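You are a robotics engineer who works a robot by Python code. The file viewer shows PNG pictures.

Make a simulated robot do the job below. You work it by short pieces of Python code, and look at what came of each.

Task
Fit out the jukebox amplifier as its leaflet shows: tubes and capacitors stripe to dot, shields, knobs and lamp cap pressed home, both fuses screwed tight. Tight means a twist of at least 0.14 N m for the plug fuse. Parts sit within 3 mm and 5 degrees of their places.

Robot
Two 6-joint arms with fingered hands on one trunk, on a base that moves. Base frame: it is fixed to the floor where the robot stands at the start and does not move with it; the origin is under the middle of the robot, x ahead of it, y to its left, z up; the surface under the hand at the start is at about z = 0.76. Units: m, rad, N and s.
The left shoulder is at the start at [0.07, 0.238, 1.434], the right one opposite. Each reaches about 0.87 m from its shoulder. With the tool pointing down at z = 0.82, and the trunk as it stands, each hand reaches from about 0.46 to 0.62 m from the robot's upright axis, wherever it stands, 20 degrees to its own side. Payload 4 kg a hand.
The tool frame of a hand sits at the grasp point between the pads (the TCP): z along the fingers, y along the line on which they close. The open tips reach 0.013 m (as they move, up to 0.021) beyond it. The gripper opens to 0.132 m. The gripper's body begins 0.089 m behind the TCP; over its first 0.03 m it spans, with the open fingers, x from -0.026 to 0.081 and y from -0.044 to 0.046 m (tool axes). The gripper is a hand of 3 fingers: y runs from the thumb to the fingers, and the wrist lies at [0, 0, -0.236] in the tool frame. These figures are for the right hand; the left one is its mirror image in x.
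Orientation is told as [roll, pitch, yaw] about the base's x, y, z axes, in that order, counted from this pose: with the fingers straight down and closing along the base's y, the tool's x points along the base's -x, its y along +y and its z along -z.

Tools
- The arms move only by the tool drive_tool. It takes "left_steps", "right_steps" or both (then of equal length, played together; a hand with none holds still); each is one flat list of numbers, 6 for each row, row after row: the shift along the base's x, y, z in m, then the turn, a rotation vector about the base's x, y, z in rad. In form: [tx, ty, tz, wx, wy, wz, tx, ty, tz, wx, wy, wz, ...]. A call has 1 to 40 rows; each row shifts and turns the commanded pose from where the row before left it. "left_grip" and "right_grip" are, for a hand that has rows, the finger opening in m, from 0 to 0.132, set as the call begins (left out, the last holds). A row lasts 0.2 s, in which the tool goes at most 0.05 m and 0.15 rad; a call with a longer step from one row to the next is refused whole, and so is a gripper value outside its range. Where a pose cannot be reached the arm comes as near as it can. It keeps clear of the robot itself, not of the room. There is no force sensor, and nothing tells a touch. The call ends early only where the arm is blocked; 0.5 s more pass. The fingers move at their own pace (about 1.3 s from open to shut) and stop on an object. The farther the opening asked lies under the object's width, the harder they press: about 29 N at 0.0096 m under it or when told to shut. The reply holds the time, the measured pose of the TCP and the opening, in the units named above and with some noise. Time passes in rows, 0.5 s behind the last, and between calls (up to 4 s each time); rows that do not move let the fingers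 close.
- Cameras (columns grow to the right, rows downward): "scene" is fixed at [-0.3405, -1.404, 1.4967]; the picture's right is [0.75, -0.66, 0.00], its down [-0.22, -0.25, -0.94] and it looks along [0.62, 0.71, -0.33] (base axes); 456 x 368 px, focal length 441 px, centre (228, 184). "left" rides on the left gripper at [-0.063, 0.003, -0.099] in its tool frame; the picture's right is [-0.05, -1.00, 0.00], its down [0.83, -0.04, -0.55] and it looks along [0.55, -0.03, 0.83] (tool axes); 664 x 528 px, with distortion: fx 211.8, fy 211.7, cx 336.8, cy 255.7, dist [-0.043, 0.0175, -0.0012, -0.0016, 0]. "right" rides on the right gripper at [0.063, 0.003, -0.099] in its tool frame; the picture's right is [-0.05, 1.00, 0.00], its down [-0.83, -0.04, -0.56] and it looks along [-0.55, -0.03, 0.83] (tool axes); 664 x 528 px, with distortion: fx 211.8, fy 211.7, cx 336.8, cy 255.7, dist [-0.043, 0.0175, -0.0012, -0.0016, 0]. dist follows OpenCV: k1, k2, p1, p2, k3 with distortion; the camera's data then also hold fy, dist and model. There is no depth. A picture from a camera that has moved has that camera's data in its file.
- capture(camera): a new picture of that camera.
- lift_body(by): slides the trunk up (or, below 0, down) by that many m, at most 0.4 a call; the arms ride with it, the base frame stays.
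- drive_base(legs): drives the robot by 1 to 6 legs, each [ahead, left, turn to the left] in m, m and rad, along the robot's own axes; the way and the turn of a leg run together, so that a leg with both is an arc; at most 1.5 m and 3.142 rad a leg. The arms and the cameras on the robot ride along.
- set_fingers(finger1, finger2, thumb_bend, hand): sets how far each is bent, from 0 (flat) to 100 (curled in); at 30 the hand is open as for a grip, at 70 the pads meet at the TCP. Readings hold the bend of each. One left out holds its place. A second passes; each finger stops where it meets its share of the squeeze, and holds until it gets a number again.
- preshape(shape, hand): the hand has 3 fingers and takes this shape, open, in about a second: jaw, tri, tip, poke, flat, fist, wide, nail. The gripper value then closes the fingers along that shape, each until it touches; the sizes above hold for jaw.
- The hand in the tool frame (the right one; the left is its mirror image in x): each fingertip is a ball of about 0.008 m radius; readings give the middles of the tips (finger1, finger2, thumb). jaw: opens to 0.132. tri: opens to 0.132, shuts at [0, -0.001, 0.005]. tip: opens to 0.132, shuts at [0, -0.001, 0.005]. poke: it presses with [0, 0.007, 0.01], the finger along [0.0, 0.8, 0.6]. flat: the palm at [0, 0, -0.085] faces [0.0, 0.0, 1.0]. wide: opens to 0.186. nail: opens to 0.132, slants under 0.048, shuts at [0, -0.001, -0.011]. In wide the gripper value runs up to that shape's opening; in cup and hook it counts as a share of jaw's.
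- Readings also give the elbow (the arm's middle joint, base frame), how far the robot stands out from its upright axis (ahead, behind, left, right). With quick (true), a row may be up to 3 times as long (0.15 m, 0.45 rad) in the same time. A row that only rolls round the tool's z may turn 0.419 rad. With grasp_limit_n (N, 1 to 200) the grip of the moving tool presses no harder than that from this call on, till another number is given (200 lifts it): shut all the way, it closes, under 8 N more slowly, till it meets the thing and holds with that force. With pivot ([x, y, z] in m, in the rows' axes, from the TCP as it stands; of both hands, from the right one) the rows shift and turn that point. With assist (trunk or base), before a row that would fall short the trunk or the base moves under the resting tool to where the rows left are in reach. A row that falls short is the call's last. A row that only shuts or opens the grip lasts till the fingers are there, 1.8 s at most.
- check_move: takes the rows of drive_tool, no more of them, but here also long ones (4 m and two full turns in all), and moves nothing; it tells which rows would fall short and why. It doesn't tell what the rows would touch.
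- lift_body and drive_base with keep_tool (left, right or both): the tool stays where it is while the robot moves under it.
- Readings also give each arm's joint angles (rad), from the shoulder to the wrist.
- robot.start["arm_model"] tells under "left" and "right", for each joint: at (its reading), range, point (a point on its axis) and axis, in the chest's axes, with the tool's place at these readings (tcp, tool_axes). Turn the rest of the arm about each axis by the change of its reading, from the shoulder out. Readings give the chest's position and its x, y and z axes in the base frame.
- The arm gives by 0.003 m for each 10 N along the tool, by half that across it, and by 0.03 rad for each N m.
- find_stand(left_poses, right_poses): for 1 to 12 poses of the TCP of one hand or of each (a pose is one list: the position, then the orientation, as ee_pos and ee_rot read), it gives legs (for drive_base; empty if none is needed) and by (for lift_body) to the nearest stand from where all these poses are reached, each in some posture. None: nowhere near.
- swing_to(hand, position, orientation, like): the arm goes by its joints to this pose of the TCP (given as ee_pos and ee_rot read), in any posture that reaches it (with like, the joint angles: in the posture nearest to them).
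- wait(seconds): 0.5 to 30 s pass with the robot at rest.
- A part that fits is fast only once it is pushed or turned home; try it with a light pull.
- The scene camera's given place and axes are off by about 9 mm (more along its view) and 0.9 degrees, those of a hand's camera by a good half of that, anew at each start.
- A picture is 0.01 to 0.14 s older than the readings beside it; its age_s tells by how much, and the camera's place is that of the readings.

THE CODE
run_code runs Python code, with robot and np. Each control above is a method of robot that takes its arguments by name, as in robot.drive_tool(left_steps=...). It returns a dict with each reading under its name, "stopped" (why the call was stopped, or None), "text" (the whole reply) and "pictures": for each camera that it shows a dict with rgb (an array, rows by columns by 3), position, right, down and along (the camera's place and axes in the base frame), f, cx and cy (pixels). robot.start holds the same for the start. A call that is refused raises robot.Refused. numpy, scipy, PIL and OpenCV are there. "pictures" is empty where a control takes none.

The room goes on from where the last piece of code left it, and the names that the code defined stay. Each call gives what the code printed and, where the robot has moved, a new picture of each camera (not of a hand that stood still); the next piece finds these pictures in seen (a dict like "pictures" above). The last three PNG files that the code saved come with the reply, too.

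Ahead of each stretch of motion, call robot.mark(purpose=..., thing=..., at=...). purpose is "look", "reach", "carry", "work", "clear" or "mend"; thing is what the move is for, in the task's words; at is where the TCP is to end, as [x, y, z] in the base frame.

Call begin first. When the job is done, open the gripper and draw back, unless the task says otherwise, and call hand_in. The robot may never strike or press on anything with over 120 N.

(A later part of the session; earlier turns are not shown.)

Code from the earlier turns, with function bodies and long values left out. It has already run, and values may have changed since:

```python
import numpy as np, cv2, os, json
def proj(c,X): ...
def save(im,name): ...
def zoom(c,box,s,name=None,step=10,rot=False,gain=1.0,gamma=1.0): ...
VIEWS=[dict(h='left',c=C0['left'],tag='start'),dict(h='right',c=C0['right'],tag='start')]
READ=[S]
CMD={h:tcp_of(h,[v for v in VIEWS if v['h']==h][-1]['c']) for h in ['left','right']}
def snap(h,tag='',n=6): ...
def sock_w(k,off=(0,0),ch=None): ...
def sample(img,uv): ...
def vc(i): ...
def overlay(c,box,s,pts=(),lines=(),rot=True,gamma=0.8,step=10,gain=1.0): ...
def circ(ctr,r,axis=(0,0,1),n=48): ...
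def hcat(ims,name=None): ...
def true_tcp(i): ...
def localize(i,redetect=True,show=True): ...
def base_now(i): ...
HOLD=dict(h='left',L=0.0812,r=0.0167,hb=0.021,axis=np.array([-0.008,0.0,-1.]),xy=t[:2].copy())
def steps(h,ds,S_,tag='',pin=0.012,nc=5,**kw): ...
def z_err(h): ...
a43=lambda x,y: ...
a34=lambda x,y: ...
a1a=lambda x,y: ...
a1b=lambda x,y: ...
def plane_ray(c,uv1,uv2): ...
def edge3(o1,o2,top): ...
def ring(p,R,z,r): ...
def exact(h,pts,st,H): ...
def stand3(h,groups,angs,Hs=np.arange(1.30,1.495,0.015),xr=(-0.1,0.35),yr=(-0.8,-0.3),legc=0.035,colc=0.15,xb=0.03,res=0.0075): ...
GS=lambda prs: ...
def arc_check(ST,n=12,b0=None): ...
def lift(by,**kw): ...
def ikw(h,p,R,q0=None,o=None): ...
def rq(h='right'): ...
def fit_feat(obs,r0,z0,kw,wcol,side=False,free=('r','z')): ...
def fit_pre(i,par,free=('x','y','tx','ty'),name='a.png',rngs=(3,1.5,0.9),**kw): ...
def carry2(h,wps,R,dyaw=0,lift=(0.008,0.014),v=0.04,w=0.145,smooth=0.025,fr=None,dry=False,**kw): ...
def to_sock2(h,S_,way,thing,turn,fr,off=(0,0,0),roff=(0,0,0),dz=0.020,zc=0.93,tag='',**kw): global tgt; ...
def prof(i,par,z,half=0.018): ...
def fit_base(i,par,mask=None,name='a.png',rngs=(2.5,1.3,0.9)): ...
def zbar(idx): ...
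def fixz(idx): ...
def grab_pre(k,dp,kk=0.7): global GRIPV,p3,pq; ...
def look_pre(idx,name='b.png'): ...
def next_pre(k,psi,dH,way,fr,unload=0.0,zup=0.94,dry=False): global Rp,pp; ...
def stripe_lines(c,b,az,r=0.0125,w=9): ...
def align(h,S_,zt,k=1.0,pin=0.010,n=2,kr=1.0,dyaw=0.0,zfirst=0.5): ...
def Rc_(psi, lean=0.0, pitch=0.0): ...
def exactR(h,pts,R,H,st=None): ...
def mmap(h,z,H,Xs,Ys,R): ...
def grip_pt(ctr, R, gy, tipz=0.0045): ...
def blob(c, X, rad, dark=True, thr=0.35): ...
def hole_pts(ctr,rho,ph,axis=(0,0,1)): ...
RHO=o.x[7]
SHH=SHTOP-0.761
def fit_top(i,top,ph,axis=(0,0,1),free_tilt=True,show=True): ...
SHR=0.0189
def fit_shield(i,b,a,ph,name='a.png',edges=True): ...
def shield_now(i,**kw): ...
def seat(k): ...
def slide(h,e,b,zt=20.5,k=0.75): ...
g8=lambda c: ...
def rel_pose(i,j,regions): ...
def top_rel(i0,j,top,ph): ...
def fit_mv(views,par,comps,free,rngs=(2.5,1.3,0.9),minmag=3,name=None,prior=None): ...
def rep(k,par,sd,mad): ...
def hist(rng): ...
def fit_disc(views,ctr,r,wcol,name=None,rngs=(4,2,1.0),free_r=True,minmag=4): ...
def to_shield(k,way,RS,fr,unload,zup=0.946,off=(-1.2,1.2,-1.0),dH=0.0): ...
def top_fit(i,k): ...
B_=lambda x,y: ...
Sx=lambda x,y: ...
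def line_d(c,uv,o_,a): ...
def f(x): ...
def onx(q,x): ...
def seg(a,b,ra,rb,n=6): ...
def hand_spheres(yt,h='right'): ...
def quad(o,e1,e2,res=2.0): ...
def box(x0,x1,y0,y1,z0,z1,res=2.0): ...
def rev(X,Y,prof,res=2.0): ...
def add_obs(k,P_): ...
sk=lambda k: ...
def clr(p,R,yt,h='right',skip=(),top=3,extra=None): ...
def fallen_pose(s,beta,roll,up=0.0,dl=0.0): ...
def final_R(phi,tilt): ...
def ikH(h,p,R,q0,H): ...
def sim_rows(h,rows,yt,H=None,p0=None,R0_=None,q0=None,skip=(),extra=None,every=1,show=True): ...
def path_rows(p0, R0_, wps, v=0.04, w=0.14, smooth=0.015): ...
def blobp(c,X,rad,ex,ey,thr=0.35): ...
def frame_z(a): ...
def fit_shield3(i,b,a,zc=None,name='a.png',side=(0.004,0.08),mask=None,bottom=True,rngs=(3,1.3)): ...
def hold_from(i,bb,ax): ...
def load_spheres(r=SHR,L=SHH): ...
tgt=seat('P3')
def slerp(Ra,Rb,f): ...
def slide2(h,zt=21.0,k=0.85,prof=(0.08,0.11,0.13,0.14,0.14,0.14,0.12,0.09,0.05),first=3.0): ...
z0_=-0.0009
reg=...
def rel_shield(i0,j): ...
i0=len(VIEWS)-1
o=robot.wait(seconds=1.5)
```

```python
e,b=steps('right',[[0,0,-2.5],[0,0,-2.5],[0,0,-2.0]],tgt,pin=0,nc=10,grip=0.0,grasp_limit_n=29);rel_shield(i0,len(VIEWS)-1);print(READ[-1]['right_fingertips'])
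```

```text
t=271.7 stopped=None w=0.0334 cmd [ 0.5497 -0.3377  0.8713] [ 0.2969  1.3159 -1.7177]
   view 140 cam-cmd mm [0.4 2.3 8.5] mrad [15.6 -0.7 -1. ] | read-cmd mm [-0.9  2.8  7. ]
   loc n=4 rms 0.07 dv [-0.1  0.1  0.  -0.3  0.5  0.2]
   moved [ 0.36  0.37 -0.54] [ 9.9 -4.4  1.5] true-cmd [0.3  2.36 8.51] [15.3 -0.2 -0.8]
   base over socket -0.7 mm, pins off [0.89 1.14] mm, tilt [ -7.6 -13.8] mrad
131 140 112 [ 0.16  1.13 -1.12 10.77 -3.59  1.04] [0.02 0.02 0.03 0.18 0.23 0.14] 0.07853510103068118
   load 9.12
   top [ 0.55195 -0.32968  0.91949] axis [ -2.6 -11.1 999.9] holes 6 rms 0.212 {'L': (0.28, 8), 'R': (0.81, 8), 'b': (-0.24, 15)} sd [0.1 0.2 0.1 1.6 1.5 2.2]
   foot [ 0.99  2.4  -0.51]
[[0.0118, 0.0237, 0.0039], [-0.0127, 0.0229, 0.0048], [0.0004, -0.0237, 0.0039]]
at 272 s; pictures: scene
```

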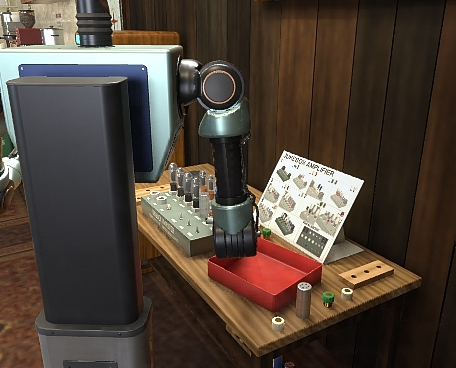

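```python
import inspect
for i in range(125,len(VIEWS)):
    v=VIEWS[i];p,R=true_tcp(i);print(i,v['tag'],'cmd',v['cmd'][0].round(4),'true',p.round(4),'err',((p-v['cmd'][0])*1e3).round(1), v['read'].get('right_gripper_opening',None))
print(HOLD, reg, i0, z0_)
print(READ[-1]['text'])
save(seen['right']['rgb'] if 'right' in seen else VIEWS[-1]['c']['rgb'],'a.png') if False else None
```

```text
125 pre fallen cmd [ 0.6864 -0.6493  0.7856] true [ 0.6855 -0.6481  0.7849] err [-1.   1.2 -0.7] None
126 grip fallen cmd [ 0.6864 -0.6493  0.7856] true [ 0.6855 -0.6484  0.7849] err [-0.9  0.9 -0.7] None
127 hover sh P3 cmd [ 0.5493 -0.3352  0.974 ] true [ 0.5488 -0.3319  0.9721] err [-0.5  3.2 -1.9] None
128  cmd [ 0.5499 -0.3384  0.9035] true [ 0.5504 -0.3372  0.9023] err [ 0.5  1.3 -1.2] None
129  cmd [ 0.5491 -0.3373  0.8997] true [ 0.5493 -0.3349  0.8997] err [ 0.2  2.4 -0.1] None
130  cmd [ 0.5492 -0.338   0.8932] true [ 0.5485 -0.3366  0.892 ] err [-0.7  1.4 -1.2] None
131  cmd [ 0.5497 -0.3377  0.8782] true [ 0.5497 -0.3363  0.8807] err [-0.   1.4  2.4] None
132  cmd [ 0.5497 -0.3377  0.8757] true [ 0.5496 -0.3362  0.8804] err [-0.1  1.5  4.7] None
133  cmd [ 0.5497 -0.3377  0.8838] true [ 0.5494 -0.3362  0.8819] err [-0.3  1.5 -1.9] None
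134  cmd [ 0.5497 -0.3377  0.8858] true [ 0.5494 -0.3359  0.8852] err [-0.3  1.7 -0.7] None
135  cmd [ 0.5497 -0.3377  0.8763] true [ 0.5499 -0.3363  0.8801] err [0.2 1.4 3.8] None
136 held cmd [ 0.5497 -0.3377  0.8763] true [ 0.5499 -0.3361  0.8801] err [0.2 1.6 3.8] None
137  cmd [ 0.5497 -0.3377  0.8809] true [ 0.55   -0.3358  0.8806] err [ 0.4  1.8 -0.4] None
138  cmd [ 0.5497 -0.3377  0.8827] true [ 0.5497 -0.3355  0.8816] err [ 0.   2.1 -1.1] None
139  cmd [ 0.5497 -0.3377  0.8783] true [ 0.5496 -0.3357  0.8804] err [-0.1  2.   2. ] None
140  cmd [ 0.5497 -0.3377  0.8713] true [ 0.5498 -0.3351  0.8795] err [0.1 2.5 8.2] None
{'h': 'right', 'L': np.float64(0.01682696373064998), 'r': 0.0167, 'hb': 0.021, 'axis': array([ 0.96775446,  0.06645903, -0.24297018]), 'xy': array([-0.04667004, -0.00368753]), 'ph': np.float64(-0.472692129393807)} [((288, 275, 312, 325), np.float64(0.8310781574488695)), ((178, 238, 198, 265), np.float64(0.8310781574488695)), ((192, 195, 210, 222), np.float64(0.8310781574488695)), ((210, 222, 235, 252), 0.838), ((215, 182, 236, 210), 0.84), ((278, 100, 326, 118), 0.9212), ((218, 110, 250, 138), 0.853), ((362, 85, 428, 115), 0.924), ((420, 150, 520, 200), 0.915)] 131 -0.0009
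clock: 271.7
left_ee_pos: [0.0836, -0.0085, 0.9511]
left_ee_rot: [-0.006, -0.012, -2.51]
left_gripper_width: 0.0577
left_shape: jaw
left_bend: [53.0, 53.0, 52.0]
left_fingertips: [[-0.0116, 0.037, 0.0051], [0.0121, 0.036, 0.0049], [-0.0003, -0.0375, 0.0042]]
left_joint angles: [0.288, 0.361, 0.0, 1.67, 0.365, -1.962, -1.73]
left_elbow: [-0.1183, -0.2295, 1.0948]
right_ee_pos: [0.5488, -0.3349, 0.8783]
right_ee_rot: [0.294, 1.331, -1.723]
right_gripper_width: 0.0334
right_shape: jaw
right_bend: [60.0, 62.0, 60.0]
right_fingertips: [[0.0118, 0.0237, 0.0039], [-0.0127, 0.0229, 0.0048], [0.0004, -0.0237, 0.0039]]
right_joint angles: [-0.162, 0.101, 0.0, 1.422, 1.894, -0.309, -0.37]
right_elbow: [0.2498, -0.7512, 1.0589]
right joints allow a turn about the tool's z of: [3.316, -2.618]
trunk travel left (down, up): [-0.823, 0.117]
robot x, y, heading: [0.0148, -0.6017, 0.828]
stands out: [0.585, 0.252, 0.426, 0.33]
chest position: [0.0137, -0.6034, 1.3767]
chest axes: [[0.679, 0.7341, 0.0011], [-0.7341, 0.679, -0.001], [-0.0015, -0.0001, 1.0]]
at 272 s; pictures: none, as the robot has not moved
```

```python
p=CMD['right'][0]
robot.mark(purpose='work',thing='shield',at=[float(p[0]),float(p[1]),float(p[2]+0.0112)])
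e,b=steps('right',[[0,0,4.6],[0,0,4.4],[0,0,0],[0,0,2.2]],tgt,pin=0,nc=10);bb=rel_shield(i0,len(VIEWS)-1)
print(true_tcp(-1)[0], z_err('right'))
save(hcat([zoom(VIEWS[j]['c'],(150,60,520,400),2) for j in (139,len(VIEWS)-1)]),'a.png')
```

```text
t=272.9 stopped=None w=0.0335 cmd [ 0.5497 -0.3377  0.8825] [ 0.2969  1.3159 -1.7177]
   view 141 cam-cmd mm [-1.3  1.7 -2.2] mrad [ 1.7  7.2 -4. ] | read-cmd mm [-2.3  0.1 -2.5]
   loc n=4 rms 0.11 dv [ 0.2 -0.2  0.7  0.5  0.2  0.9]
   moved [-1.19 -0.99  1.51] [-14.2   7.7  -1.6] true-cmd [-1.05  1.53 -1.47] [ 2.1  7.4 -3.1]
   base over socket 0.5 mm, pins off [-0.82 -0.34] mm, tilt [ 0.1 -0.6] mrad
131 141 112 [-0.8  -0.3   0.74 -3.4   3.5   0.28] [0.02 0.02 0.03 0.15 0.2  0.17] 0.07709318834147894
   load -0.23
   top [ 0.55063 -0.33262  0.92114] axis [  -1.5   -5.3 1000. ] holes 6 rms 0.052 {'L': (-0.07, 7), 'R': (-0.17, 8), 'b': (0.02, 14)} sd [0.1 0.1 0.1 1.2 1.2 2. ]
   foot [-0.43 -1.05  1.14]
[ 0.54886925 -0.33656235  0.8814028 ] -0.0011264942281760115
at 273 s; pictures: scene, a.png
```

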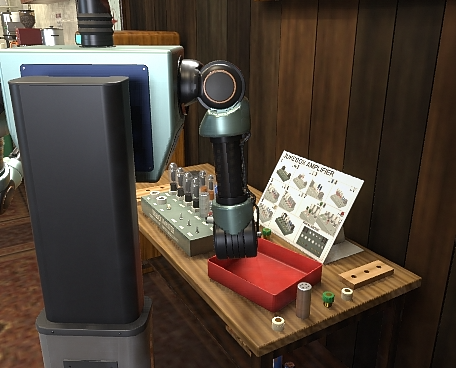

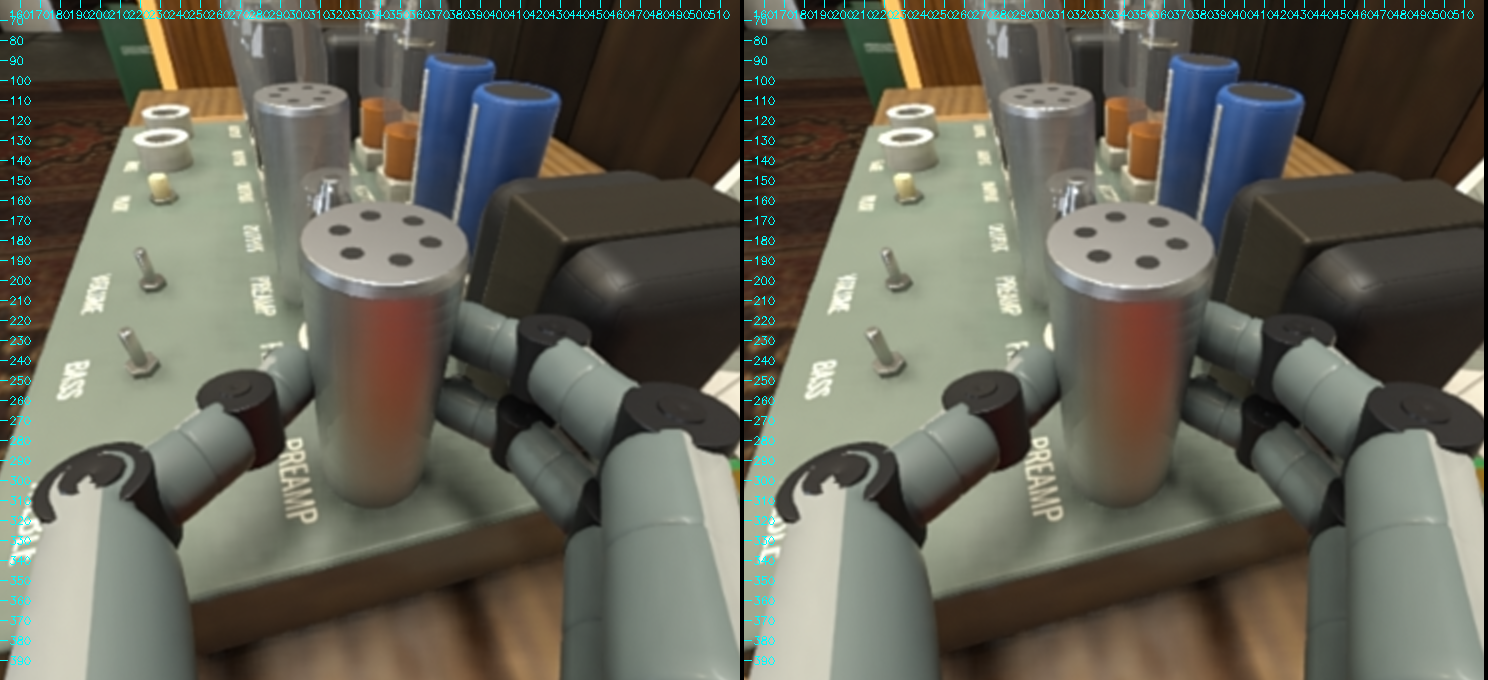

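```python
p=CMD['right'][0]
robot.mark(purpose='work',thing='shield',at=[float(p[0]),float(p[1]),float(p[2]-0.004)])
e,b=steps('right',[[0,0,-4.0]],tgt,pin=0,nc=10);bb=rel_shield(i0,len(VIEWS)-1)
print(true_tcp(-1)[0], z_err('right'))
```

```text
t=273.5 stopped=None w=0.0335 cmd [ 0.5497 -0.3377  0.8785] [ 0.2969  1.3159 -1.7177]
   view 142 cam-cmd mm [-1.4  1.6  1.9] mrad [ 8.2  4.1 -0.7] | read-cmd mm [-2.5  1.9  0.7]
   loc n=4 rms 0.08 dv [ 0.7  0.1 -0.4 -1.   0.3 -1.4]
   moved [ 0.1   0.53 -1.36] [ 5.1 -2.4  0.1] true-cmd [-0.71  1.63  1.51] [ 7.3  4.4 -2.1]
   base over socket -0.5 mm, pins off [-0.34  0.01] mm, tilt [-3.  -5.7] mrad
131 142 112 [-0.77  0.16 -0.56  1.51  1.04 -0.39] [0.02 0.02 0.03 0.15 0.28 0.16] 0.09571837569912134
   load 2.48
   top [ 0.55078 -0.33206  0.92025] axis [   0.3   -0.3 1000. ] holes 6 rms 0.034 {'L': (0.04, 7), 'R': (-0.18, 8), 'b': (0.05, 17)} sd [0.1 0.1 0.1 1.1 1.2 1.9]
   foot [-0.45 -0.94  0.25]
[ 0.54890798 -0.33610018  0.88010803] 0.0015787346349616094
at 273 s; pictures: scene
```

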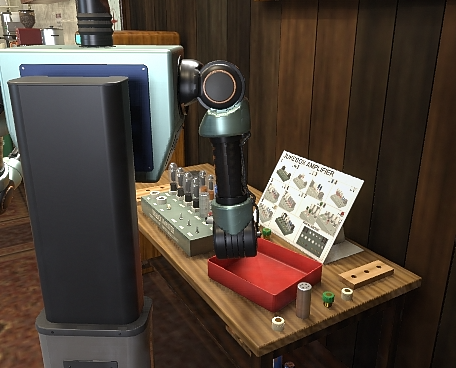

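```python
for i in range(96,125):
    v=VIEWS[i];p,R=true_tcp(i);print(i,v['h'],v['tag'],'t',v['read']['clock'],'cmd',v['cmd'][0].round(4),'true',p.round(4),'err',((p-v['cmd'][0])*1e3).round(1), v['read'].get('right_gripper_width',None))
print({k:seat(k).round(5) for k in ['P1','P2','P3']})
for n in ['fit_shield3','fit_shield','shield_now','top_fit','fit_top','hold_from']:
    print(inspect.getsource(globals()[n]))
```

```text
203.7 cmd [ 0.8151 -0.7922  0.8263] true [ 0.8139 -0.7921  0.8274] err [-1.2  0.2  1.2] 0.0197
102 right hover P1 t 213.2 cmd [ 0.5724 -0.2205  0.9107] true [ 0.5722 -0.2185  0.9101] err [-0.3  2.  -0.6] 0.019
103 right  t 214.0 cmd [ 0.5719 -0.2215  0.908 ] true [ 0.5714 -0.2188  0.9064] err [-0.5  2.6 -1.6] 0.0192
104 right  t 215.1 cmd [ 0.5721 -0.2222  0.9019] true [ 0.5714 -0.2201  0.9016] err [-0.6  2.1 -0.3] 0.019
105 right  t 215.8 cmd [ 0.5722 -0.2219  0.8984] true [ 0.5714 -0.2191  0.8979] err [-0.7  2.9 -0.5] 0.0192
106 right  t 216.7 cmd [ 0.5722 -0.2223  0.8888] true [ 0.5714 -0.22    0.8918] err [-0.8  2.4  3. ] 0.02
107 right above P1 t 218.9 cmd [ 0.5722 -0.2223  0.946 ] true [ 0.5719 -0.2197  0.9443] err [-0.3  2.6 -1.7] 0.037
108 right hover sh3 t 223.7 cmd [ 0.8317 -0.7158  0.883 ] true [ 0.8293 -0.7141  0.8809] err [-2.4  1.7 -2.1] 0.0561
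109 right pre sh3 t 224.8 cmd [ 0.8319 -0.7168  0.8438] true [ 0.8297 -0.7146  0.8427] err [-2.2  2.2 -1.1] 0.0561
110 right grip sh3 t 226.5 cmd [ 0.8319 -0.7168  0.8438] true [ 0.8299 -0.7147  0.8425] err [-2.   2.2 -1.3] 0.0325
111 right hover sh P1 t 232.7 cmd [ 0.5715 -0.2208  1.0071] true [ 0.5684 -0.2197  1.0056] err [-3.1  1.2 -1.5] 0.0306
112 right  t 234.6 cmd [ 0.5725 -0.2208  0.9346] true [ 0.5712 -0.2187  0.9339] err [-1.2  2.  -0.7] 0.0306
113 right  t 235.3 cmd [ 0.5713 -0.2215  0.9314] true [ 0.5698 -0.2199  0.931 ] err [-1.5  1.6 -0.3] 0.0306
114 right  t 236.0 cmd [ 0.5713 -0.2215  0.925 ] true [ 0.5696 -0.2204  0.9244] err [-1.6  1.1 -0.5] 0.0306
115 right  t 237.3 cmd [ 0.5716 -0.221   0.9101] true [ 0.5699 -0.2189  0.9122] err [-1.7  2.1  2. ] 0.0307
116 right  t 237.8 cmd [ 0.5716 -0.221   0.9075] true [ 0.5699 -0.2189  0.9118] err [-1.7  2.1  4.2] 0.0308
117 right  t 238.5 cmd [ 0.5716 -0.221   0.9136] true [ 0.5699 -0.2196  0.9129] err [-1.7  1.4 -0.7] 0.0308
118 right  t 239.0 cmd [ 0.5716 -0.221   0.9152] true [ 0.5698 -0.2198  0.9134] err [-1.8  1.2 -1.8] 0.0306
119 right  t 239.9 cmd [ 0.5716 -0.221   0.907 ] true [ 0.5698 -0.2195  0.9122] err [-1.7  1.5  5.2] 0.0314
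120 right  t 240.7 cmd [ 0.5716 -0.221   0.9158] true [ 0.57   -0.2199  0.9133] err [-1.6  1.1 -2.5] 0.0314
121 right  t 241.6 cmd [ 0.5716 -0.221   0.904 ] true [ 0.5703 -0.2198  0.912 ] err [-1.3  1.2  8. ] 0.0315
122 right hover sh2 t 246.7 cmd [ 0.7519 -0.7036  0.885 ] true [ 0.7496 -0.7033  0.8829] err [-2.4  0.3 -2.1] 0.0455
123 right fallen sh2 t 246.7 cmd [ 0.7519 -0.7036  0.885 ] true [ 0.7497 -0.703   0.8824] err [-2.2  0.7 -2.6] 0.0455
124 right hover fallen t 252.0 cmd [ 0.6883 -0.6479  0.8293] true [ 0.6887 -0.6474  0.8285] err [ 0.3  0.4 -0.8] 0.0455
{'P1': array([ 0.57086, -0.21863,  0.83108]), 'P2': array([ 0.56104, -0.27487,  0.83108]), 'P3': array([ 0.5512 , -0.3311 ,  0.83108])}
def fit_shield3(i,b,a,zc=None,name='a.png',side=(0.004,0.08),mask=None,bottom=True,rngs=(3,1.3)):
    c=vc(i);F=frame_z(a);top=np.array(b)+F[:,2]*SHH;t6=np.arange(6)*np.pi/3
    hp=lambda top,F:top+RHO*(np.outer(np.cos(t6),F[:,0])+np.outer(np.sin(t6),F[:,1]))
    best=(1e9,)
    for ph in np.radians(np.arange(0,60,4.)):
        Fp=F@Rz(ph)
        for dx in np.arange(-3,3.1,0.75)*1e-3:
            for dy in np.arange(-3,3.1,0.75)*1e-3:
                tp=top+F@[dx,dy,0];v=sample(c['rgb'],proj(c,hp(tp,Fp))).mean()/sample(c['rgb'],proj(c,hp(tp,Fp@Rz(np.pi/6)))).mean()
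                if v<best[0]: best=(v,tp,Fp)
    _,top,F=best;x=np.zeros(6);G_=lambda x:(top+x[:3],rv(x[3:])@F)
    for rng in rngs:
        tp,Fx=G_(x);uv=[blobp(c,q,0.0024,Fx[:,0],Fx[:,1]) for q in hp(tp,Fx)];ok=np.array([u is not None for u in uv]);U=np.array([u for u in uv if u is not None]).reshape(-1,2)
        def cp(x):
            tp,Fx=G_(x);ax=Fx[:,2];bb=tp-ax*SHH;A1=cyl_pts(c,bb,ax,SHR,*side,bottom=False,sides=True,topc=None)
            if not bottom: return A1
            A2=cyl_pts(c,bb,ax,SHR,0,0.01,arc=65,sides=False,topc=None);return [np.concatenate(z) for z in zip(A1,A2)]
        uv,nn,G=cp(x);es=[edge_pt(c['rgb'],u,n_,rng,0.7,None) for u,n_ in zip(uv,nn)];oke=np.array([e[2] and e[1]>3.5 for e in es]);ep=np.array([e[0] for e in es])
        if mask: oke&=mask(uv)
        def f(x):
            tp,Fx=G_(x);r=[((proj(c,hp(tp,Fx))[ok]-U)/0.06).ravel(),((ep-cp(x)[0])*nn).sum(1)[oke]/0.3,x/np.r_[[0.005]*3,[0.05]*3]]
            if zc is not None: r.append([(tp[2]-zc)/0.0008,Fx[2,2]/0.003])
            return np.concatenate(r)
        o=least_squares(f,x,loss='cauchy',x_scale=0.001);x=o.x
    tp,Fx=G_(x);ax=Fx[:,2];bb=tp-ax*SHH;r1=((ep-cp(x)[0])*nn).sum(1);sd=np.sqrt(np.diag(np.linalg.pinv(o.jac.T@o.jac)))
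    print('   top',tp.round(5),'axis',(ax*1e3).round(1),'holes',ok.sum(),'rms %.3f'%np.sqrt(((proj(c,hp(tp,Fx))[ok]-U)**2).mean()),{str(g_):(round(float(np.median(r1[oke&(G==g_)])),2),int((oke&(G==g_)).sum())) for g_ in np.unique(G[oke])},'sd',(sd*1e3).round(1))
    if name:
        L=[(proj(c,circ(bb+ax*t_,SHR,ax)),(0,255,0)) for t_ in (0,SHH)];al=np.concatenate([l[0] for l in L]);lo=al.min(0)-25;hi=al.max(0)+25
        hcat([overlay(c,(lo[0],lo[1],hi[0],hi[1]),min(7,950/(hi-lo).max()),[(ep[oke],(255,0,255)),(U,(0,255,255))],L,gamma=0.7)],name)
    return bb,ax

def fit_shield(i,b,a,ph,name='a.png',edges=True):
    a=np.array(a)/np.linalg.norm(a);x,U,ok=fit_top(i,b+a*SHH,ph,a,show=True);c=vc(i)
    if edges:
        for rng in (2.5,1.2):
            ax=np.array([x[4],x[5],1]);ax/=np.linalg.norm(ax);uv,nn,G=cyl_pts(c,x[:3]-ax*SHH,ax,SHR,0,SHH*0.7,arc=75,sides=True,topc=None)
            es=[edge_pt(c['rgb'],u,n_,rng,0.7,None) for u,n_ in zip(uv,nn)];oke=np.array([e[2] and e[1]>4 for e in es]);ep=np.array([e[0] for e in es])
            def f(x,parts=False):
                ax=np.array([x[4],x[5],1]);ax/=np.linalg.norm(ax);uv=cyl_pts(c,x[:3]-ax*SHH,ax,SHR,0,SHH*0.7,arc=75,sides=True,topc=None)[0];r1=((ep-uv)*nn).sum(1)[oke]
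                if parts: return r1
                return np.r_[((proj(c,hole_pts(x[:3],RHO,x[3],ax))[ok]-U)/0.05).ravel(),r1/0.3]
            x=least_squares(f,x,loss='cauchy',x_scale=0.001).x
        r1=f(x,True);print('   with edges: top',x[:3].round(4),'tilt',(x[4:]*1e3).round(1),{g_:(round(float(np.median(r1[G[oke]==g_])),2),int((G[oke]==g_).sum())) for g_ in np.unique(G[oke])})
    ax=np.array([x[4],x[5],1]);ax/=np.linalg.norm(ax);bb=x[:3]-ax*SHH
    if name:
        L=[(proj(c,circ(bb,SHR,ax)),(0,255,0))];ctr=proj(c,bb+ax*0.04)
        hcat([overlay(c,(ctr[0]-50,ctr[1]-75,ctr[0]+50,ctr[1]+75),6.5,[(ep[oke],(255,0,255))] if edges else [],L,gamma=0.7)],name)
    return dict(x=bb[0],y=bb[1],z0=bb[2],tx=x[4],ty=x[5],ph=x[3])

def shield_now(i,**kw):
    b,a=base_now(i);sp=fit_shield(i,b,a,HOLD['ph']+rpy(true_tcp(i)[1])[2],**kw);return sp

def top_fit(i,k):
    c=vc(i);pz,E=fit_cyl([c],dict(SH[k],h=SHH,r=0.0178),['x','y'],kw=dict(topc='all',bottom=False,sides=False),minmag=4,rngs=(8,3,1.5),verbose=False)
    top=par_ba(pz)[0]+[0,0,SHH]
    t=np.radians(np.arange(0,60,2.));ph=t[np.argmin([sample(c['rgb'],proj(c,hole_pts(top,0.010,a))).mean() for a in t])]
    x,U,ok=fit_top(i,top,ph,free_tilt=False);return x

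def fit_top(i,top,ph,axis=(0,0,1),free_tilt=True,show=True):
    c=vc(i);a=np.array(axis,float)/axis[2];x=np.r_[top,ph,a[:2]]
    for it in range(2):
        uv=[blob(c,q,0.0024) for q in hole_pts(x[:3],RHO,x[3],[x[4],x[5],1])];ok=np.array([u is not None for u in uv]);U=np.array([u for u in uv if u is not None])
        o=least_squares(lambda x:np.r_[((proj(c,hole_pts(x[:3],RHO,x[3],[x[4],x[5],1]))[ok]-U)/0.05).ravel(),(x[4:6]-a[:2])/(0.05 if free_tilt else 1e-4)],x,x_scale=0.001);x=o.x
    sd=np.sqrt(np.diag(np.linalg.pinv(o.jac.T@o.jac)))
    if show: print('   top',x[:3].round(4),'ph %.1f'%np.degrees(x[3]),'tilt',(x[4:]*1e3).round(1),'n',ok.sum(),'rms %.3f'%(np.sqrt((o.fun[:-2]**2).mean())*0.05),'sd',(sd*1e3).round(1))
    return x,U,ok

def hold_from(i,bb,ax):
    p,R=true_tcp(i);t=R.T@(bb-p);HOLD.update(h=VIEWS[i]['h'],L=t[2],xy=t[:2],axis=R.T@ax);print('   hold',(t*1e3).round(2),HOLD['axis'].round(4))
at 273 s; pictures: none, as the robot has not moved
```

```python
print('seat P1',seat('P1'))
for i in range(113,122):
    print(i,'load %.1f'%((true_tcp(i)[0]-VIEWS[i]['cmd'][0])[2]*1e3+0.7),end='')
    z=true_tcp(i)[0][2]-0.0815
    try:
        bb,ax=fit_shield3(i,np.r_[seat('P1')[:2],max(z,0.831)],np.array([0,0,1.]),rngs=(2,1.3),name=None);print('       foot',((bb-seat('P1'))*1e3).round(2),'top off',((bb+ax*SHH-seat('P1'))*1e3).round(2))
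    except Exception as ex: print(ex)
for i in range(129,143):
    print(i,'load %.1f'%((true_tcp(i)[0]-VIEWS[i]['cmd'][0])[2]*1e3+0.9),end='')
    bb,ax=fit_shield3(i,*base_now(i),rngs=(2,1.3),name=None);print('       foot',((bb-seat('P3'))*1e3).round(2),'top off',((bb+ax*SHH-seat('P3'))*1e3).round(2))
```

```text
seat P1 [ 0.5708622  -0.21862707  0.83107816]
113 load 0.4   top [ 0.57046 -0.21893  0.93845] axis [  -5.8    0.3 1000. ] holes 6 rms 0.030 {'L': (0.01, 5), 'R': (-0.02, 9), 'b': (0.13, 16)} sd [0.  0.1 0.1 1.5 1.2 2.2]
       foot [ 0.11 -0.33 18.45] top off [ -0.4   -0.31 107.37]
114 load 0.2   top [ 0.57025 -0.21949  0.93189] axis [  -7.3   -3.2 1000. ] holes 6 rms 0.041 {'L': (0.01, 5), 'R': (-0.0, 9), 'b': (0.05, 13)} sd [0.  0.1 0.2 1.6 1.1 2.3]
       foot [ 0.03 -0.58 11.89] top off [ -0.62  -0.86 100.81]
115 load 2.7   top [ 0.57063 -0.21784  0.92012] axis [  -5.5    3.8 1000. ] holes 6 rms 0.021 {'L': (0.18, 5), 'R': (0.01, 9), 'b': (-0.22, 12)} sd [0.  0.1 0.1 2.4 1.7 1.9]
       foot [0.25 0.45 0.12] top off [-0.23  0.78 89.04]
116 load 4.9   top [ 0.57052 -0.21787  0.92005] axis [ 10.3  -2.7 999.9] holes 6 rms 0.154 {'L': (0.04, 2), 'R': (0.89, 5), 'b': (-0.05, 13)} sd [0.  0.1 0.2 1.9 1.9 2.5]
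       foot [-1.25  1.    0.05] top off [-0.34  0.75 88.98]
117 load -0.0   top [ 0.57062 -0.21858  0.92075] axis [  -2.4    2.  1000. ] holes 6 rms 0.024 {'L': (0.01, 4), 'R': (0.0, 9), 'b': (-0.1, 12)} sd [0.  0.1 0.1 2.  1.2 1.9]
       foot [-0.03 -0.13  0.74] top off [-0.25  0.05 89.67]
118 load -1.1   top [ 0.57048 -0.21885  0.92134] axis [  -1.1    5.1 1000. ] holes 6 rms 0.034 {'L': (-0.04, 5), 'R': (-0.06, 9), 'b': (0.28, 9)} sd [0.  0.1 0.1 2.1 1.3 1.8]
       foot [-0.28 -0.68  1.34] top off [-0.38 -0.22 90.27]
119 load 5.9   top [ 0.57052 -0.21851  0.92108] axis [  -6.    -4.6 1000. ] holes 6 rms 0.053 {'L': (0.09, 5), 'R': (0.06, 9), 'b': (-0.61, 7)} sd [0.  0.1 0.1 2.5 1.7 2.2]
       foot [0.19 0.52 1.08] top off [-0.34  0.11 90.  ]
120 load -1.8   top [ 0.57051 -0.2187   0.92115] axis [  -5.    -2.6 1000. ] holes 6 rms 0.045 {'L': (0.03, 5), 'R': (0.08, 9), 'b': (0.66, 9)} sd [0.  0.1 0.1 2.1 1.5 2.2]
       foot [0.09 0.16 1.15] top off [-0.35 -0.07 90.07]
121 load 8.7   top [ 0.57064 -0.21847  0.92101] axis [  -5.6   -3.3 1000. ] holes 6 rms 0.037 {'L': (0.28, 4), 'R': (0.04, 9), 'b': (-0.09, 13)} sd [0.  0.1 0.1 1.7 1.2 2.3]
       foot [0.28 0.45 1.01] top off [-0.22  0.16 89.93]
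129 load 0.8   top [ 0.55107 -0.33012  0.93902] axis [   0.1   -1.9 1000. ] holes 6 rms 0.033 {'L': (-0.15, 7), 'R': (-0.17, 8), 'b': (-0.0, 13)} sd [0.1 0.1 0.1 1.3 1.1 1.7]
       foot [-0.13  1.15 19.02] top off [ -0.13   0.98 107.94]
130 load -0.3   top [ 0.55007 -0.3321   0.93142] axis [  -5.3   -7.  1000. ] holes 6 rms 0.032 {'L': (-0.14, 8), 'R': (-0.1, 8), 'b': (0.08, 17)} sd [0.1 0.1 0.1 1.5 1.1 1.7]
       foot [-0.66 -0.37 11.42] top off [ -1.13  -1.   100.34]
131 load 3.3   top [ 0.55133 -0.33176  0.92053] axis [  -0.5    0.8 1000. ] holes 6 rms 0.038 {'L': (-0.14, 7), 'R': (-0.24, 8), 'b': (0.07, 16)} sd [0.1 0.1 0.1 1.2 1.2 1.9]
       foot [ 0.17 -0.73  0.53] top off [ 0.13 -0.66 89.45]
132 load 5.6   top [ 0.5514  -0.33164  0.92049] axis [   0.9    1.4 1000. ] holes 6 rms 0.050 {'L': (-0.18, 8), 'R': (-0.13, 8), 'b': (0.02, 15)} sd [0.1 0.1 0.1 1.3 1.3 2.6]
       foot [ 0.13 -0.67  0.48] top off [ 0.21 -0.54 89.41]
133 load -1.0   top [ 0.55108 -0.33155  0.92121] axis [  -0.2    1.2 1000. ] holes 6 rms 0.055 {'L': (-0.14, 8), 'R': (-0.24, 9), 'b': (-0.03, 16)} sd [0.1 0.1 0.1 1.2 1.3 2.3]
       foot [-0.1  -0.56  1.21] top off [-0.12 -0.45 90.14]
134 load 0.2   top [ 0.55107 -0.33108  0.92453] axis [  -2.6    0.4 1000. ] holes 6 rms 0.026 {'L': (-0.18, 8), 'R': (-0.29, 8), 'b': (0.06, 9)} sd [0.1 0.1 0.1 1.8 1.1 1.5]
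       foot [ 0.11 -0.01  4.52] top off [-0.13  0.02 93.45]
135 load 4.7   top [ 0.55151 -0.33171  0.92019] axis [   0.1    1.3 1000. ] holes 6 rms 0.050 {'L': (-0.2, 9), 'R': (-0.21, 8), 'b': (0.03, 16)} sd [0.1 0.1 0.1 1.5 1.2 1.8]
       foot [ 0.31 -0.73  0.19] top off [ 0.32 -0.61 89.11]
136 load 4.7   top [ 0.55159 -0.33152  0.92017] axis [   0.4    2.  1000. ] holes 6 rms 0.056 {'L': (-0.21, 9), 'R': (-0.16, 8), 'b': (0.02, 15)} sd [0.1 0.1 0.1 1.1 1.3 2. ]
       foot [ 0.36 -0.6   0.16] top off [ 0.39 -0.42 89.09]
137 load 0.5   top [ 0.5516  -0.33119  0.92031] axis [   1.8    5.  1000. ] holes 6 rms 0.031 {'L': (-0.3, 7), 'R': (-0.17, 8), 'b': (-0.02, 17)} sd [0.1 0.1 0.1 1.2 1.2 1.9]
       foot [ 0.24 -0.54  0.31] top off [ 0.41 -0.1  89.23]
138 load -0.2   top [ 0.55125 -0.33078  0.92114] axis [  -0.1    4.3 1000. ] holes 6 rms 0.038 {'L': (-0.27, 7), 'R': (-0.13, 9), 'b': (0.08, 15)} sd [0.1 0.1 0.1 1.1 1.2 1.7]
       foot [ 0.07 -0.07  1.14] top off [ 0.06  0.31 90.06]
139 load 2.9   top [ 0.55116 -0.33112  0.92023] axis [  -0.3    1.2 1000. ] holes 6 rms 0.028 {'L': (-0.12, 6), 'R': (-0.16, 8), 'b': (0.05, 17)} sd [0.1 0.1 0.1 1.2 1.2 1.5]
       foot [-0.01 -0.12  0.23] top off [-0.04 -0.02 89.15]
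140 load 9.1   top [ 0.55195 -0.32968  0.91949] axis [ -2.6 -11.1 999.9] holes 6 rms 0.212 {'L': (0.28, 8), 'R': (0.81, 8), 'b': (-0.24, 15)} sd [0.1 0.2 0.1 1.6 1.5 2.2]
       foot [ 0.99  2.4  -0.51] top off [ 0.76  1.41 88.41]
141 load -0.2   top [ 0.55063 -0.33262  0.92114] axis [  -1.5   -5.3 1000. ] holes 6 rms 0.052 {'L': (-0.07, 7), 'R': (-0.17, 8), 'b': (0.02, 14)} sd [0.1 0.1 0.1 1.2 1.2 2. ]
       foot [-0.43 -1.05  1.14] top off [-0.57 -1.52 90.07]
142 load 2.5   top [ 0.55078 -0.33206  0.92025] axis [   0.3   -0.3 1000. ] holes 6 rms 0.034 {'L': (0.04, 7), 'R': (-0.18, 8), 'b': (0.05, 17)} sd [0.1 0.1 0.1 1.1 1.2 1.9]
       foot [-0.45 -0.94  0.25] top off [-0.42 -0.97 89.17]
at 273 s; pictures: none, as the robot has not moved
```

```python
for i in range(0,102):
    v=VIEWS[i]
    try:
        p,R=true_tcp(i);print(i,v['h'][0],v['tag'],'t',v['read']['clock'],'cmdz %.1f'%(v['cmd'][0][2]*1e3),'true',(p*1e3).round(1),'err',((p-v['cmd'][0])*1e3).round(1))
    except Exception as ex: print(i,ex)
```

```text
0 'read'
1 'read'
2 'cmd'
3 'cmd'
4 l way1 t 5.2 cmdz 1005.0 true [ 655.1  -57.6 1008.2] err [0.1 2.4 3.2]
5 l way2 t 7.4 cmdz 1000.0 true [ 624.7   92.6 1001.1] err [-0.3  2.6  1.1]
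6 l hover rect_a t 9.5 cmdz 945.0 true [571.6 205.  946.6] err [-0.4  1.   1.6]
7 l pre rect_a t 10.9 cmdz 863.0 true [607.  201.2 862.8] err [-2.3  1.3 -0.1]
8 l pre rect_a 2 t 11.6 cmdz 863.4 true [611.2 199.8 863.2] err [-0.5  0.7 -0.2]
9 l pre rect_a 3 t 12.0 cmdz 863.4 true [611.4 200.3 863.3] err [ 1.   0.9 -0.1]
10 l pre rect_a 4 t 13.0 cmdz 863.4 true [611.4 200.3 863.3] err [ 1.   0.9 -0.1]
11 l pre rect_a 5 t 13.7 cmdz 863.4 true [609.3 200.9 862.1] err [ 0.2  1.2 -1.3]
12 l grip rect_a t 15.8 cmdz 863.4 true [609.1 200.9 861.7] err [-0.   1.2 -1.7]
13 l hover R2 t 19.8 cmdz 968.0 true [ 671.8 -129.1  968.3] err [-0.4  1.3  0.3]
14 l low R2 t 20.7 cmdz 946.0 true [ 674.6 -129.3  946.2] err [1.  0.6 0.2]
15 l  t 21.1 cmdz 942.5 true [ 674.  -130.6  942. ] err [ 1.1 -0.7 -0.5]
16 l  t 21.6 cmdz 939.5 true [ 673.5 -130.6  940.6] err [ 0.7 -1.3  1.1]
17 l  t 22.4 cmdz 942.1 true [ 673.9 -128.6  941.4] err [ 1.3 -0.3 -0.7]
18 l  t 22.8 cmdz 938.1 true [ 673.1 -129.5  937.9] err [ 0.9 -1.  -0.2]
19 l  t 23.9 cmdz 927.1 true [ 674.5 -129.4  927.7] err [ 2.1 -1.1  0.6]
20 l  t 24.6 cmdz 923.1 true [ 673.2 -129.4  926.5] err [ 1.3 -1.2  3.4]
21 l  t 25.1 cmdz 930.6 true [ 672.8 -129.2  927.2] err [ 0.9 -1.  -3.4]
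22 l hover rect_b t 31.8 cmdz 917.5 true [761.5 244.9 916.6] err [ 0.7 -1.4 -0.9]
23 l pre rect_b t 33.5 cmdz 863.4 true [760.9 247.8 863.3] err [ 1.9  0.9 -0.1]
24 l grip rect_b t 35.4 cmdz 863.4 true [762.1 246.6 862. ] err [ 2.4  1.4 -1.3]
25 l hover R1 t 40.1 cmdz 949.5 true [679.9 -66.5 950.1] err [-2.3  0.2  0.6]
26 l  t 40.7 cmdz 942.5 true [684.2 -66.2 942. ] err [ 0.1  0.6 -0.5]
27 l  t 41.4 cmdz 938.0 true [683.4 -67.2 937.2] err [ 0.   0.6 -0.8]
28 l  t 42.8 cmdz 923.5 true [683.3 -67.8 926.7] err [-0.1  0.   3.2]
29 l after base t 47.1 cmdz 989.5 true [ 674.7 -158.5  988.2] err [-3.5 -3.5 -1.3]
30 r stand C t 47.1 cmdz 1002.7 true [ 396.4 -678.7 1001.4] err [-6.8  1.2 -1.2]
31 l hover cap2 t 50.9 cmdz 887.7 true [553.5 288.4 887.9] err [0.  5.3 0.2]
32 l pre cap2 t 52.2 cmdz 847.5 true [553.5 280.7 846.5] err [-0.1  2.2 -1. ]
33 l grip cap2 t 54.3 cmdz 847.5 true [554.3 281.4 845.4] err [ 0.6  1.  -2. ]
34 l hover F1 t 59.6 cmdz 934.3 true [ 662.3 -191.4  934.4] err [-1.6 -0.7  0.1]
35 l  t 60.4 cmdz 926.3 true [ 664.2 -188.5  925.9] err [-1.2  0.7 -0.4]
36 l  t 61.0 cmdz 922.3 true [ 664.2 -190.1  922.1] err [-1.1  0.5 -0.2]
37 l  t 61.8 cmdz 917.3 true [ 664.6 -189.8  918.4] err [-0.7  0.8  1.1]
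38 l  t 62.7 cmdz 905.2 true [ 665.3 -191.   910.7] err [ 0.  -0.4  5.5]
39 l  t 63.5 cmdz 913.7 true [ 665.  -189.8  911.7] err [-0.3  0.8 -2. ]
40 l hover cap1 t 68.2 cmdz 882.7 true [680.4 190.7 881.9] err [ 0.4  2.7 -0.8]
41 l pre cap1 t 69.5 cmdz 848.6 true [679.3 188.3 849. ] err [-0.2  1.7  0.4]
42 l grip cap1 t 70.9 cmdz 848.6 true [679.5 188.7 848.5] err [ 0.1  2.1 -0.1]
43 l hover F2 t 76.1 cmdz 936.2 true [ 652.5 -250.2  935.8] err [-0.5 -0.5 -0.4]
44 l  t 76.8 cmdz 929.7 true [ 652.9 -249.3  928.1] err [ 0.1  0.  -1.6]
45 l  t 77.8 cmdz 923.9 true [ 651.3 -249.9  925.2] err [-1.   0.2  1.3]
46 l  t 78.2 cmdz 920.9 true [ 651.8 -250.4  923.7] err [-0.9 -0.3  2.8]
47 l  t 78.7 cmdz 917.9 true [ 651.8 -250.3  920.2] err [-0.9 -0.5  2.3]
48 l  t 79.8 cmdz 907.7 true [ 653.5 -251.4  913.5] err [ 0.9 -1.6  5.7]
49 l  t 80.2 cmdz 913.2 true [ 652.6 -250.   913.8] err [ 0.2 -0.8  0.6]
50 l after base t 85.1 cmdz 969.2 true [ 545.4 -185.6  969.2] err [ 0.1  2.4 -0. ]
51 r stand O t 85.1 cmdz 1002.7 true [ 138.4 -474.9 1003. ] err [-2.7  3.1  0.4]
52 l hover o_fr t 88.6 cmdz 903.7 true [541.2 210.6 902.6] err [ 0.3 -1.2 -1.1]
53 l pre o_fr t 89.9 cmdz 854.8 true [541.3 211.4 853.7] err [ 0.6 -1.2 -1.1]
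54 l grip o_fr t 91.6 cmdz 854.8 true [541.6 211.5 853.5] err [ 0.8 -1.1 -1.3]
55 l hover O4 t 95.7 cmdz 940.3 true [ 583.2 -155.3  939.2] err [ 1.  0. -1.]
56 l  t 96.7 cmdz 935.1 true [ 582.8 -157.   934.4] err [ 1.5 -1.1 -0.7]
57 l  t 97.7 cmdz 928.9 true [ 581.5 -155.7  927.2] err [ 1.3 -0.7 -1.7]
58 l  t 98.6 cmdz 915.5 true [ 582.  -156.3  919.2] err [ 1.7 -1.3  3.8]
59 l  t 99.5 cmdz 922.7 true [ 581.8 -156.3  920. ] err [ 1.5 -1.3 -2.7]
60 l hover o3l t 104.5 cmdz 899.5 true [624.4 270.  898.1] err [ 2.5 -2.  -1.4]
61 l pre o3l t 105.9 cmdz 855.1 true [620.7 270.6 854.4] err [ 0.1 -1.6 -0.7]
62 l grip o3l t 108.2 cmdz 855.1 true [622.5 271.3 855. ] err [ 0.8 -0.9 -0.1]
63 l hover O3 t 112.5 cmdz 942.2 true [594.1 -86.9 941.9] err [ 1.4 -0.5 -0.3]
64 l  t 113.3 cmdz 935.9 true [592.9 -86.9 936. ] err [ 0.3 -0.2  0.2]
65 l  t 114.3 cmdz 929.6 true [594.  -87.4 928.8] err [ 0.7 -0.3 -0.8]
66 l  t 115.1 cmdz 916.6 true [593.9 -87.6 920.8] err [ 0.6 -0.5  4.2]
67 l hover o2l t 119.2 cmdz 899.5 true [691.2 259.9 898. ] err [ 0.4  0.4 -1.5]
68 l pre o2l t 120.9 cmdz 855.2 true [690.4 258.7 853.7] err [-0.6 -0.6 -1.5]
69 l grip o2l t 122.6 cmdz 855.2 true [690.  258.3 853.9] err [-0.9 -0.9 -1.3]
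70 l hover O2 t 125.7 cmdz 941.0 true [604.3 -18.3 943.2] err [ 0.3 -1.5  2.1]
71 l  t 126.5 cmdz 932.3 true [604.6 -19.6 933. ] err [ 0.2 -2.3  0.7]
72 l  t 127.9 cmdz 927.9 true [605.6 -18.9 927.7] err [ 1.  -2.  -0.2]
73 l  t 128.9 cmdz 914.8 true [605.4 -17.8 919.1] err [ 0.9 -1.9  4.3]
74 l hover o_br t 132.6 cmdz 899.5 true [749.7 174.3 898. ] err [ 2.3 -1.7 -1.5]
75 l pre o_br t 134.3 cmdz 855.2 true [747.4 175.6 855.6] err [ 1.1 -1.1  0.4]
76 l grip o_br t 135.9 cmdz 855.2 true [747.2 176.1 855.1] err [ 0.9 -0.7 -0.1]
77 l hover O1 t 139.4 cmdz 942.3 true [618.2  50.5 943. ] err [ 2.4 -1.4  0.7]
78 l  t 140.2 cmdz 935.0 true [617.   51.7 936.2] err [ 1.6 -0.8  1.3]
79 l  t 141.2 cmdz 928.6 true [617.7  50.4 928.9] err [ 1.6 -1.6  0.4]
80 l  t 142.0 cmdz 915.5 true [617.1  51.  921.1] err [ 1.4 -1.4  5.6]
81 l above O1 t 144.6 cmdz 1005.0 true [ 615.9   50.9 1006.2] err [ 0.2 -1.5  1.2]
82 r stand O b t 144.6 cmdz 1002.7 true [ 139.2 -475.1 1002.2] err [-1.8  3.  -0.5]
83 r after base t 150.6 cmdz 1032.7 true [ 622.6 -473.9 1032.1] err [-2.5 -4.8 -0.6]
84 r hover p1 t 157.3 cmdz 878.7 true [ 708.6 -777.1  879.5] err [-0.6 -0.5  0.8]
85 r pre p1 t 158.4 cmdz 825.9 true [ 705.8 -775.   827.6] err [-3.4  0.2  1.6]
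86 r grip p1 t 161.1 cmdz 825.9 true [ 708.6 -775.   826. ] err [-1.5 -1.3  0. ]
87 r hover P3 t 167.6 cmdz 911.6 true [ 552.4 -334.7  914.3] err [-0.7 -1.3  2.7]
88 r  t 168.4 cmdz 904.3 true [ 552.9 -333.4  907. ] err [-0.2 -0.5  2.7]
89 r  t 169.3 cmdz 897.0 true [ 552.4 -334.1  899.5] err [-0.3 -0.8  2.6]
90 r  t 170.2 cmdz 885.6 true [ 552.2 -333.5  892.2] err [-0.6 -0.2  6.6]
91 r  t 170.9 cmdz 891.2 true [ 552.  -333.5  892.7] err [-0.8 -0.2  1.5]
92 r hover p2 t 179.8 cmdz 877.3 true [ 763.9 -783.   880.6] err [-0.5 -0.   3.3]
93 r pre p2 t 181.1 cmdz 823.4 true [ 762.2 -779.8  825.4] err [-0.   2.6  2. ]
94 r grip p2 t 182.9 cmdz 823.4 true [ 762.3 -779.9  825.4] err [0.1 2.4 2. ]
95 r hover P2 t 189.9 cmdz 908.7 true [ 560.2 -276.8  912.9] err [ 0.3 -0.1  4.2]
96 r  t 190.6 cmdz 901.0 true [ 559.1 -276.9  903.6] err [-0.1  0.3  2.6]
97 r  t 191.5 cmdz 895.5 true [ 559.  -277.9  898.4] err [-0.3 -0.1  2.8]
98 r  t 192.6 cmdz 883.3 true [ 559.1 -277.5  890.3] err [-0.2  0.4  7. ]
99 r hover p3 t 200.6 cmdz 876.2 true [ 814.  -793.6  876.6] err [-1.2 -0.1  0.4]
100 r pre p3 t 201.8 cmdz 826.3 true [ 813.7 -792.   827.4] err [-1.3  0.3  1.2]
101 r grip p3 t 203.7 cmdz 826.3 true [ 813.9 -792.1  827.4] err [-1.2  0.2  1.2]
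at 273 s; pictures: none, as the robot has not moved
```

```python
ims=[]
for i,k in [(83,'P2'),(87,'P2'),(102,'P2'),(111,'P2'),(127,'P3'),(128,'P3')]:
    c=vc(i);u=proj(c,seat(k)+[0,0,0.005]);d=np.linalg.norm(c['position']-seat(k));r=212*0.04/d
    L=[(proj(c,circ(seat(k),SHR,np.array([0,0,1.]))),(0,255,0))]
    ims.append(zoom(c,(u[0]-r,u[1]-r,u[0]+r,u[1]+r),250/r,step=0,gamma=0.8)[:498,:498])
save(np.vstack([np.hstack(ims[:3]),np.hstack(ims[3:])]),'a.png')
print(SHR,SHH,sock_w('P3'))
```

```text
0.0189 0.08892659856274532 [ 0.55119731 -0.33109767  0.84703941]
at 273 s; pictures: a.png
```

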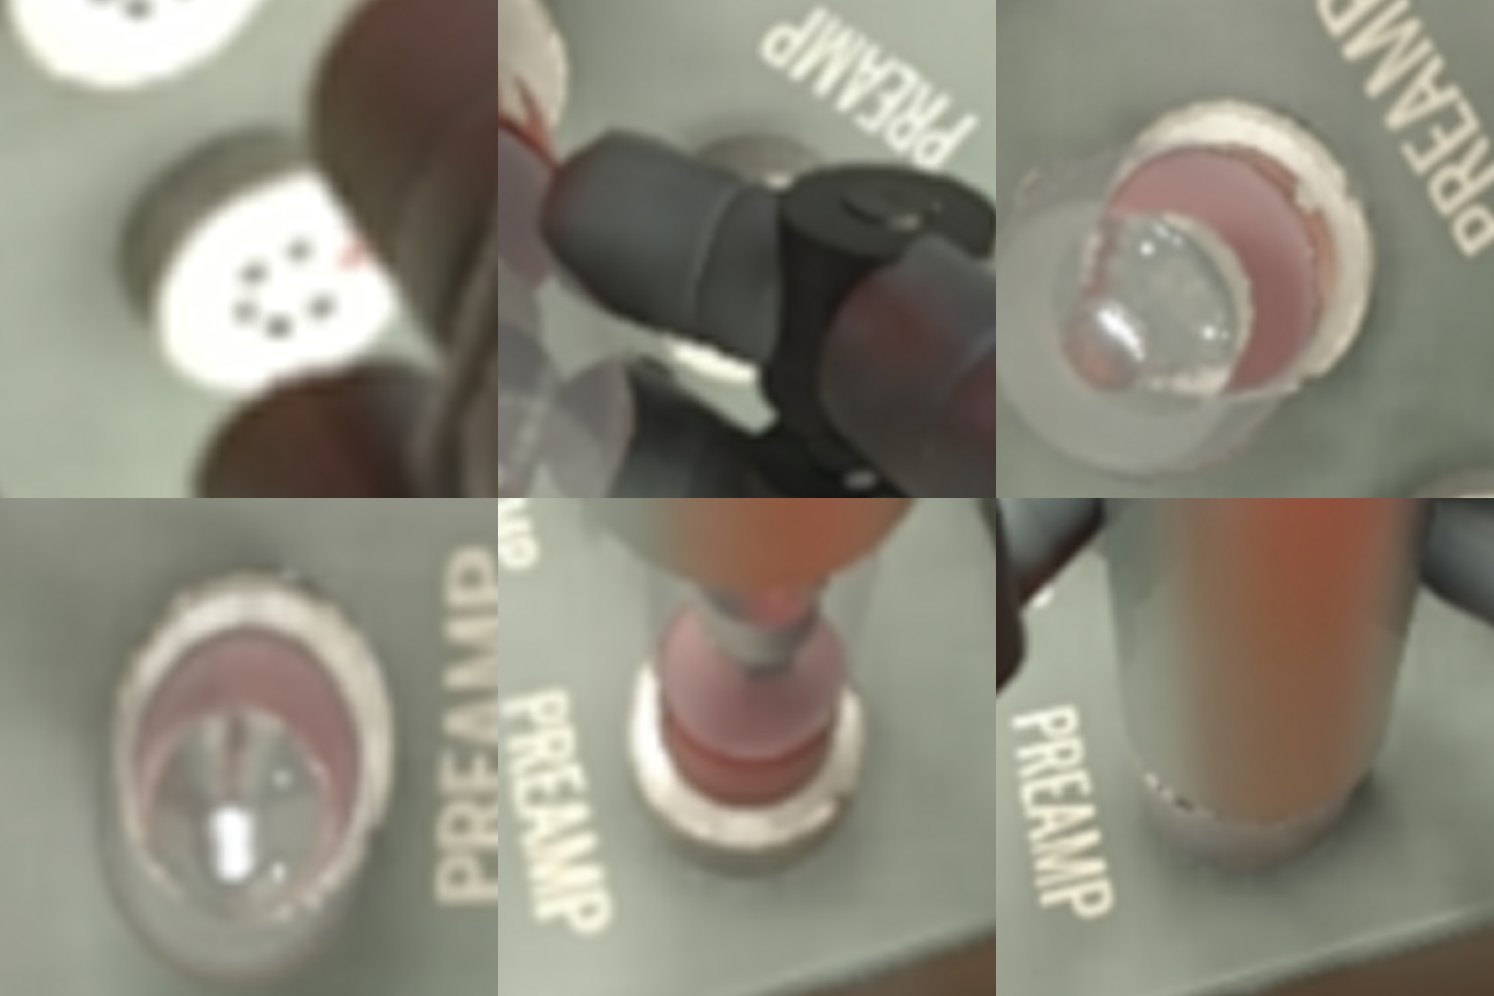

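```python
xy=np.array([0.57052,-0.21855])
ims=[]
for i in [127,128,129,130,131,134,136,138,141,142]:
    c=vc(i)
    try:
        best=None
        # joint fit of z and phase by hole darkness
        zs=np.arange(0.918,0.9235,0.0001);phs=np.radians(np.arange(0,60,2.));g=cv2.GaussianBlur(c['rgb'].mean(2).astype(np.float32),(0,0),0.5)[...,None]
        S=np.array([[sample(c['rgb'],proj(c,hole_pts(np.r_[xy,z],RHO,ph))).mean() for ph in phs] for z in zs])
        a,b_=np.unravel_index(S.argmin(),S.shape)
        print(i,'z %.4f ph %.0f'%(zs[a],np.degrees(phs[b_])),'cam',c['position'].round(3), 'elev %.1f'%np.degrees(np.arctan2(c['position'][2]-0.92,np.linalg.norm(c['position'][:2]-xy))))
        if i in (127,131,142):
            u=proj(c,np.r_[xy,0.92]);L=[(proj(c,circ(np.r_[xy,0.9202],SHR,np.array([0,0,1.]))),(0,255,0))]
            ims.append(overlay(c,(u[0]-35,u[1]-25,u[0]+35,u[1]+45),7,[(proj(c,hole_pts(np.r_[xy,0.9202],RHO,phs[b_])),(0,255,0)),(proj(c,hole_pts(np.r_[xy,0.9212],RHO,phs[b_])),(255,0,0))],[]))
    except Exception as ex: print(i,ex)
hcat(ims,'a.png')
```

```text
127 z 0.9180 ph 28 cam [ 0.51  -0.402  1.058] elev 35.7
128 z 0.9211 ph 56 cam [ 0.512 -0.408  0.987] elev 18.8
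129 z 0.9213 ph 56 cam [ 0.511 -0.406  0.985] elev 18.2
130 z 0.9211 ph 56 cam [ 0.51  -0.408  0.977] elev 16.0
131 z 0.9212 ph 56 cam [ 0.511 -0.407  0.965] elev 12.9
134 z 0.9211 ph 56 cam [ 0.511 -0.407  0.97 ] elev 14.3
136 z 0.9212 ph 56 cam [ 0.511 -0.408  0.965] elev 12.7
138 z 0.9211 ph 56 cam [ 0.511 -0.406  0.967] elev 13.3
141 z 0.9211 ph 54 cam [ 0.51  -0.407  0.966] elev 13.2
142 z 0.9212 ph 54 cam [ 0.51  -0.407  0.965] elev 12.7
at 273 s; pictures: a.png
```

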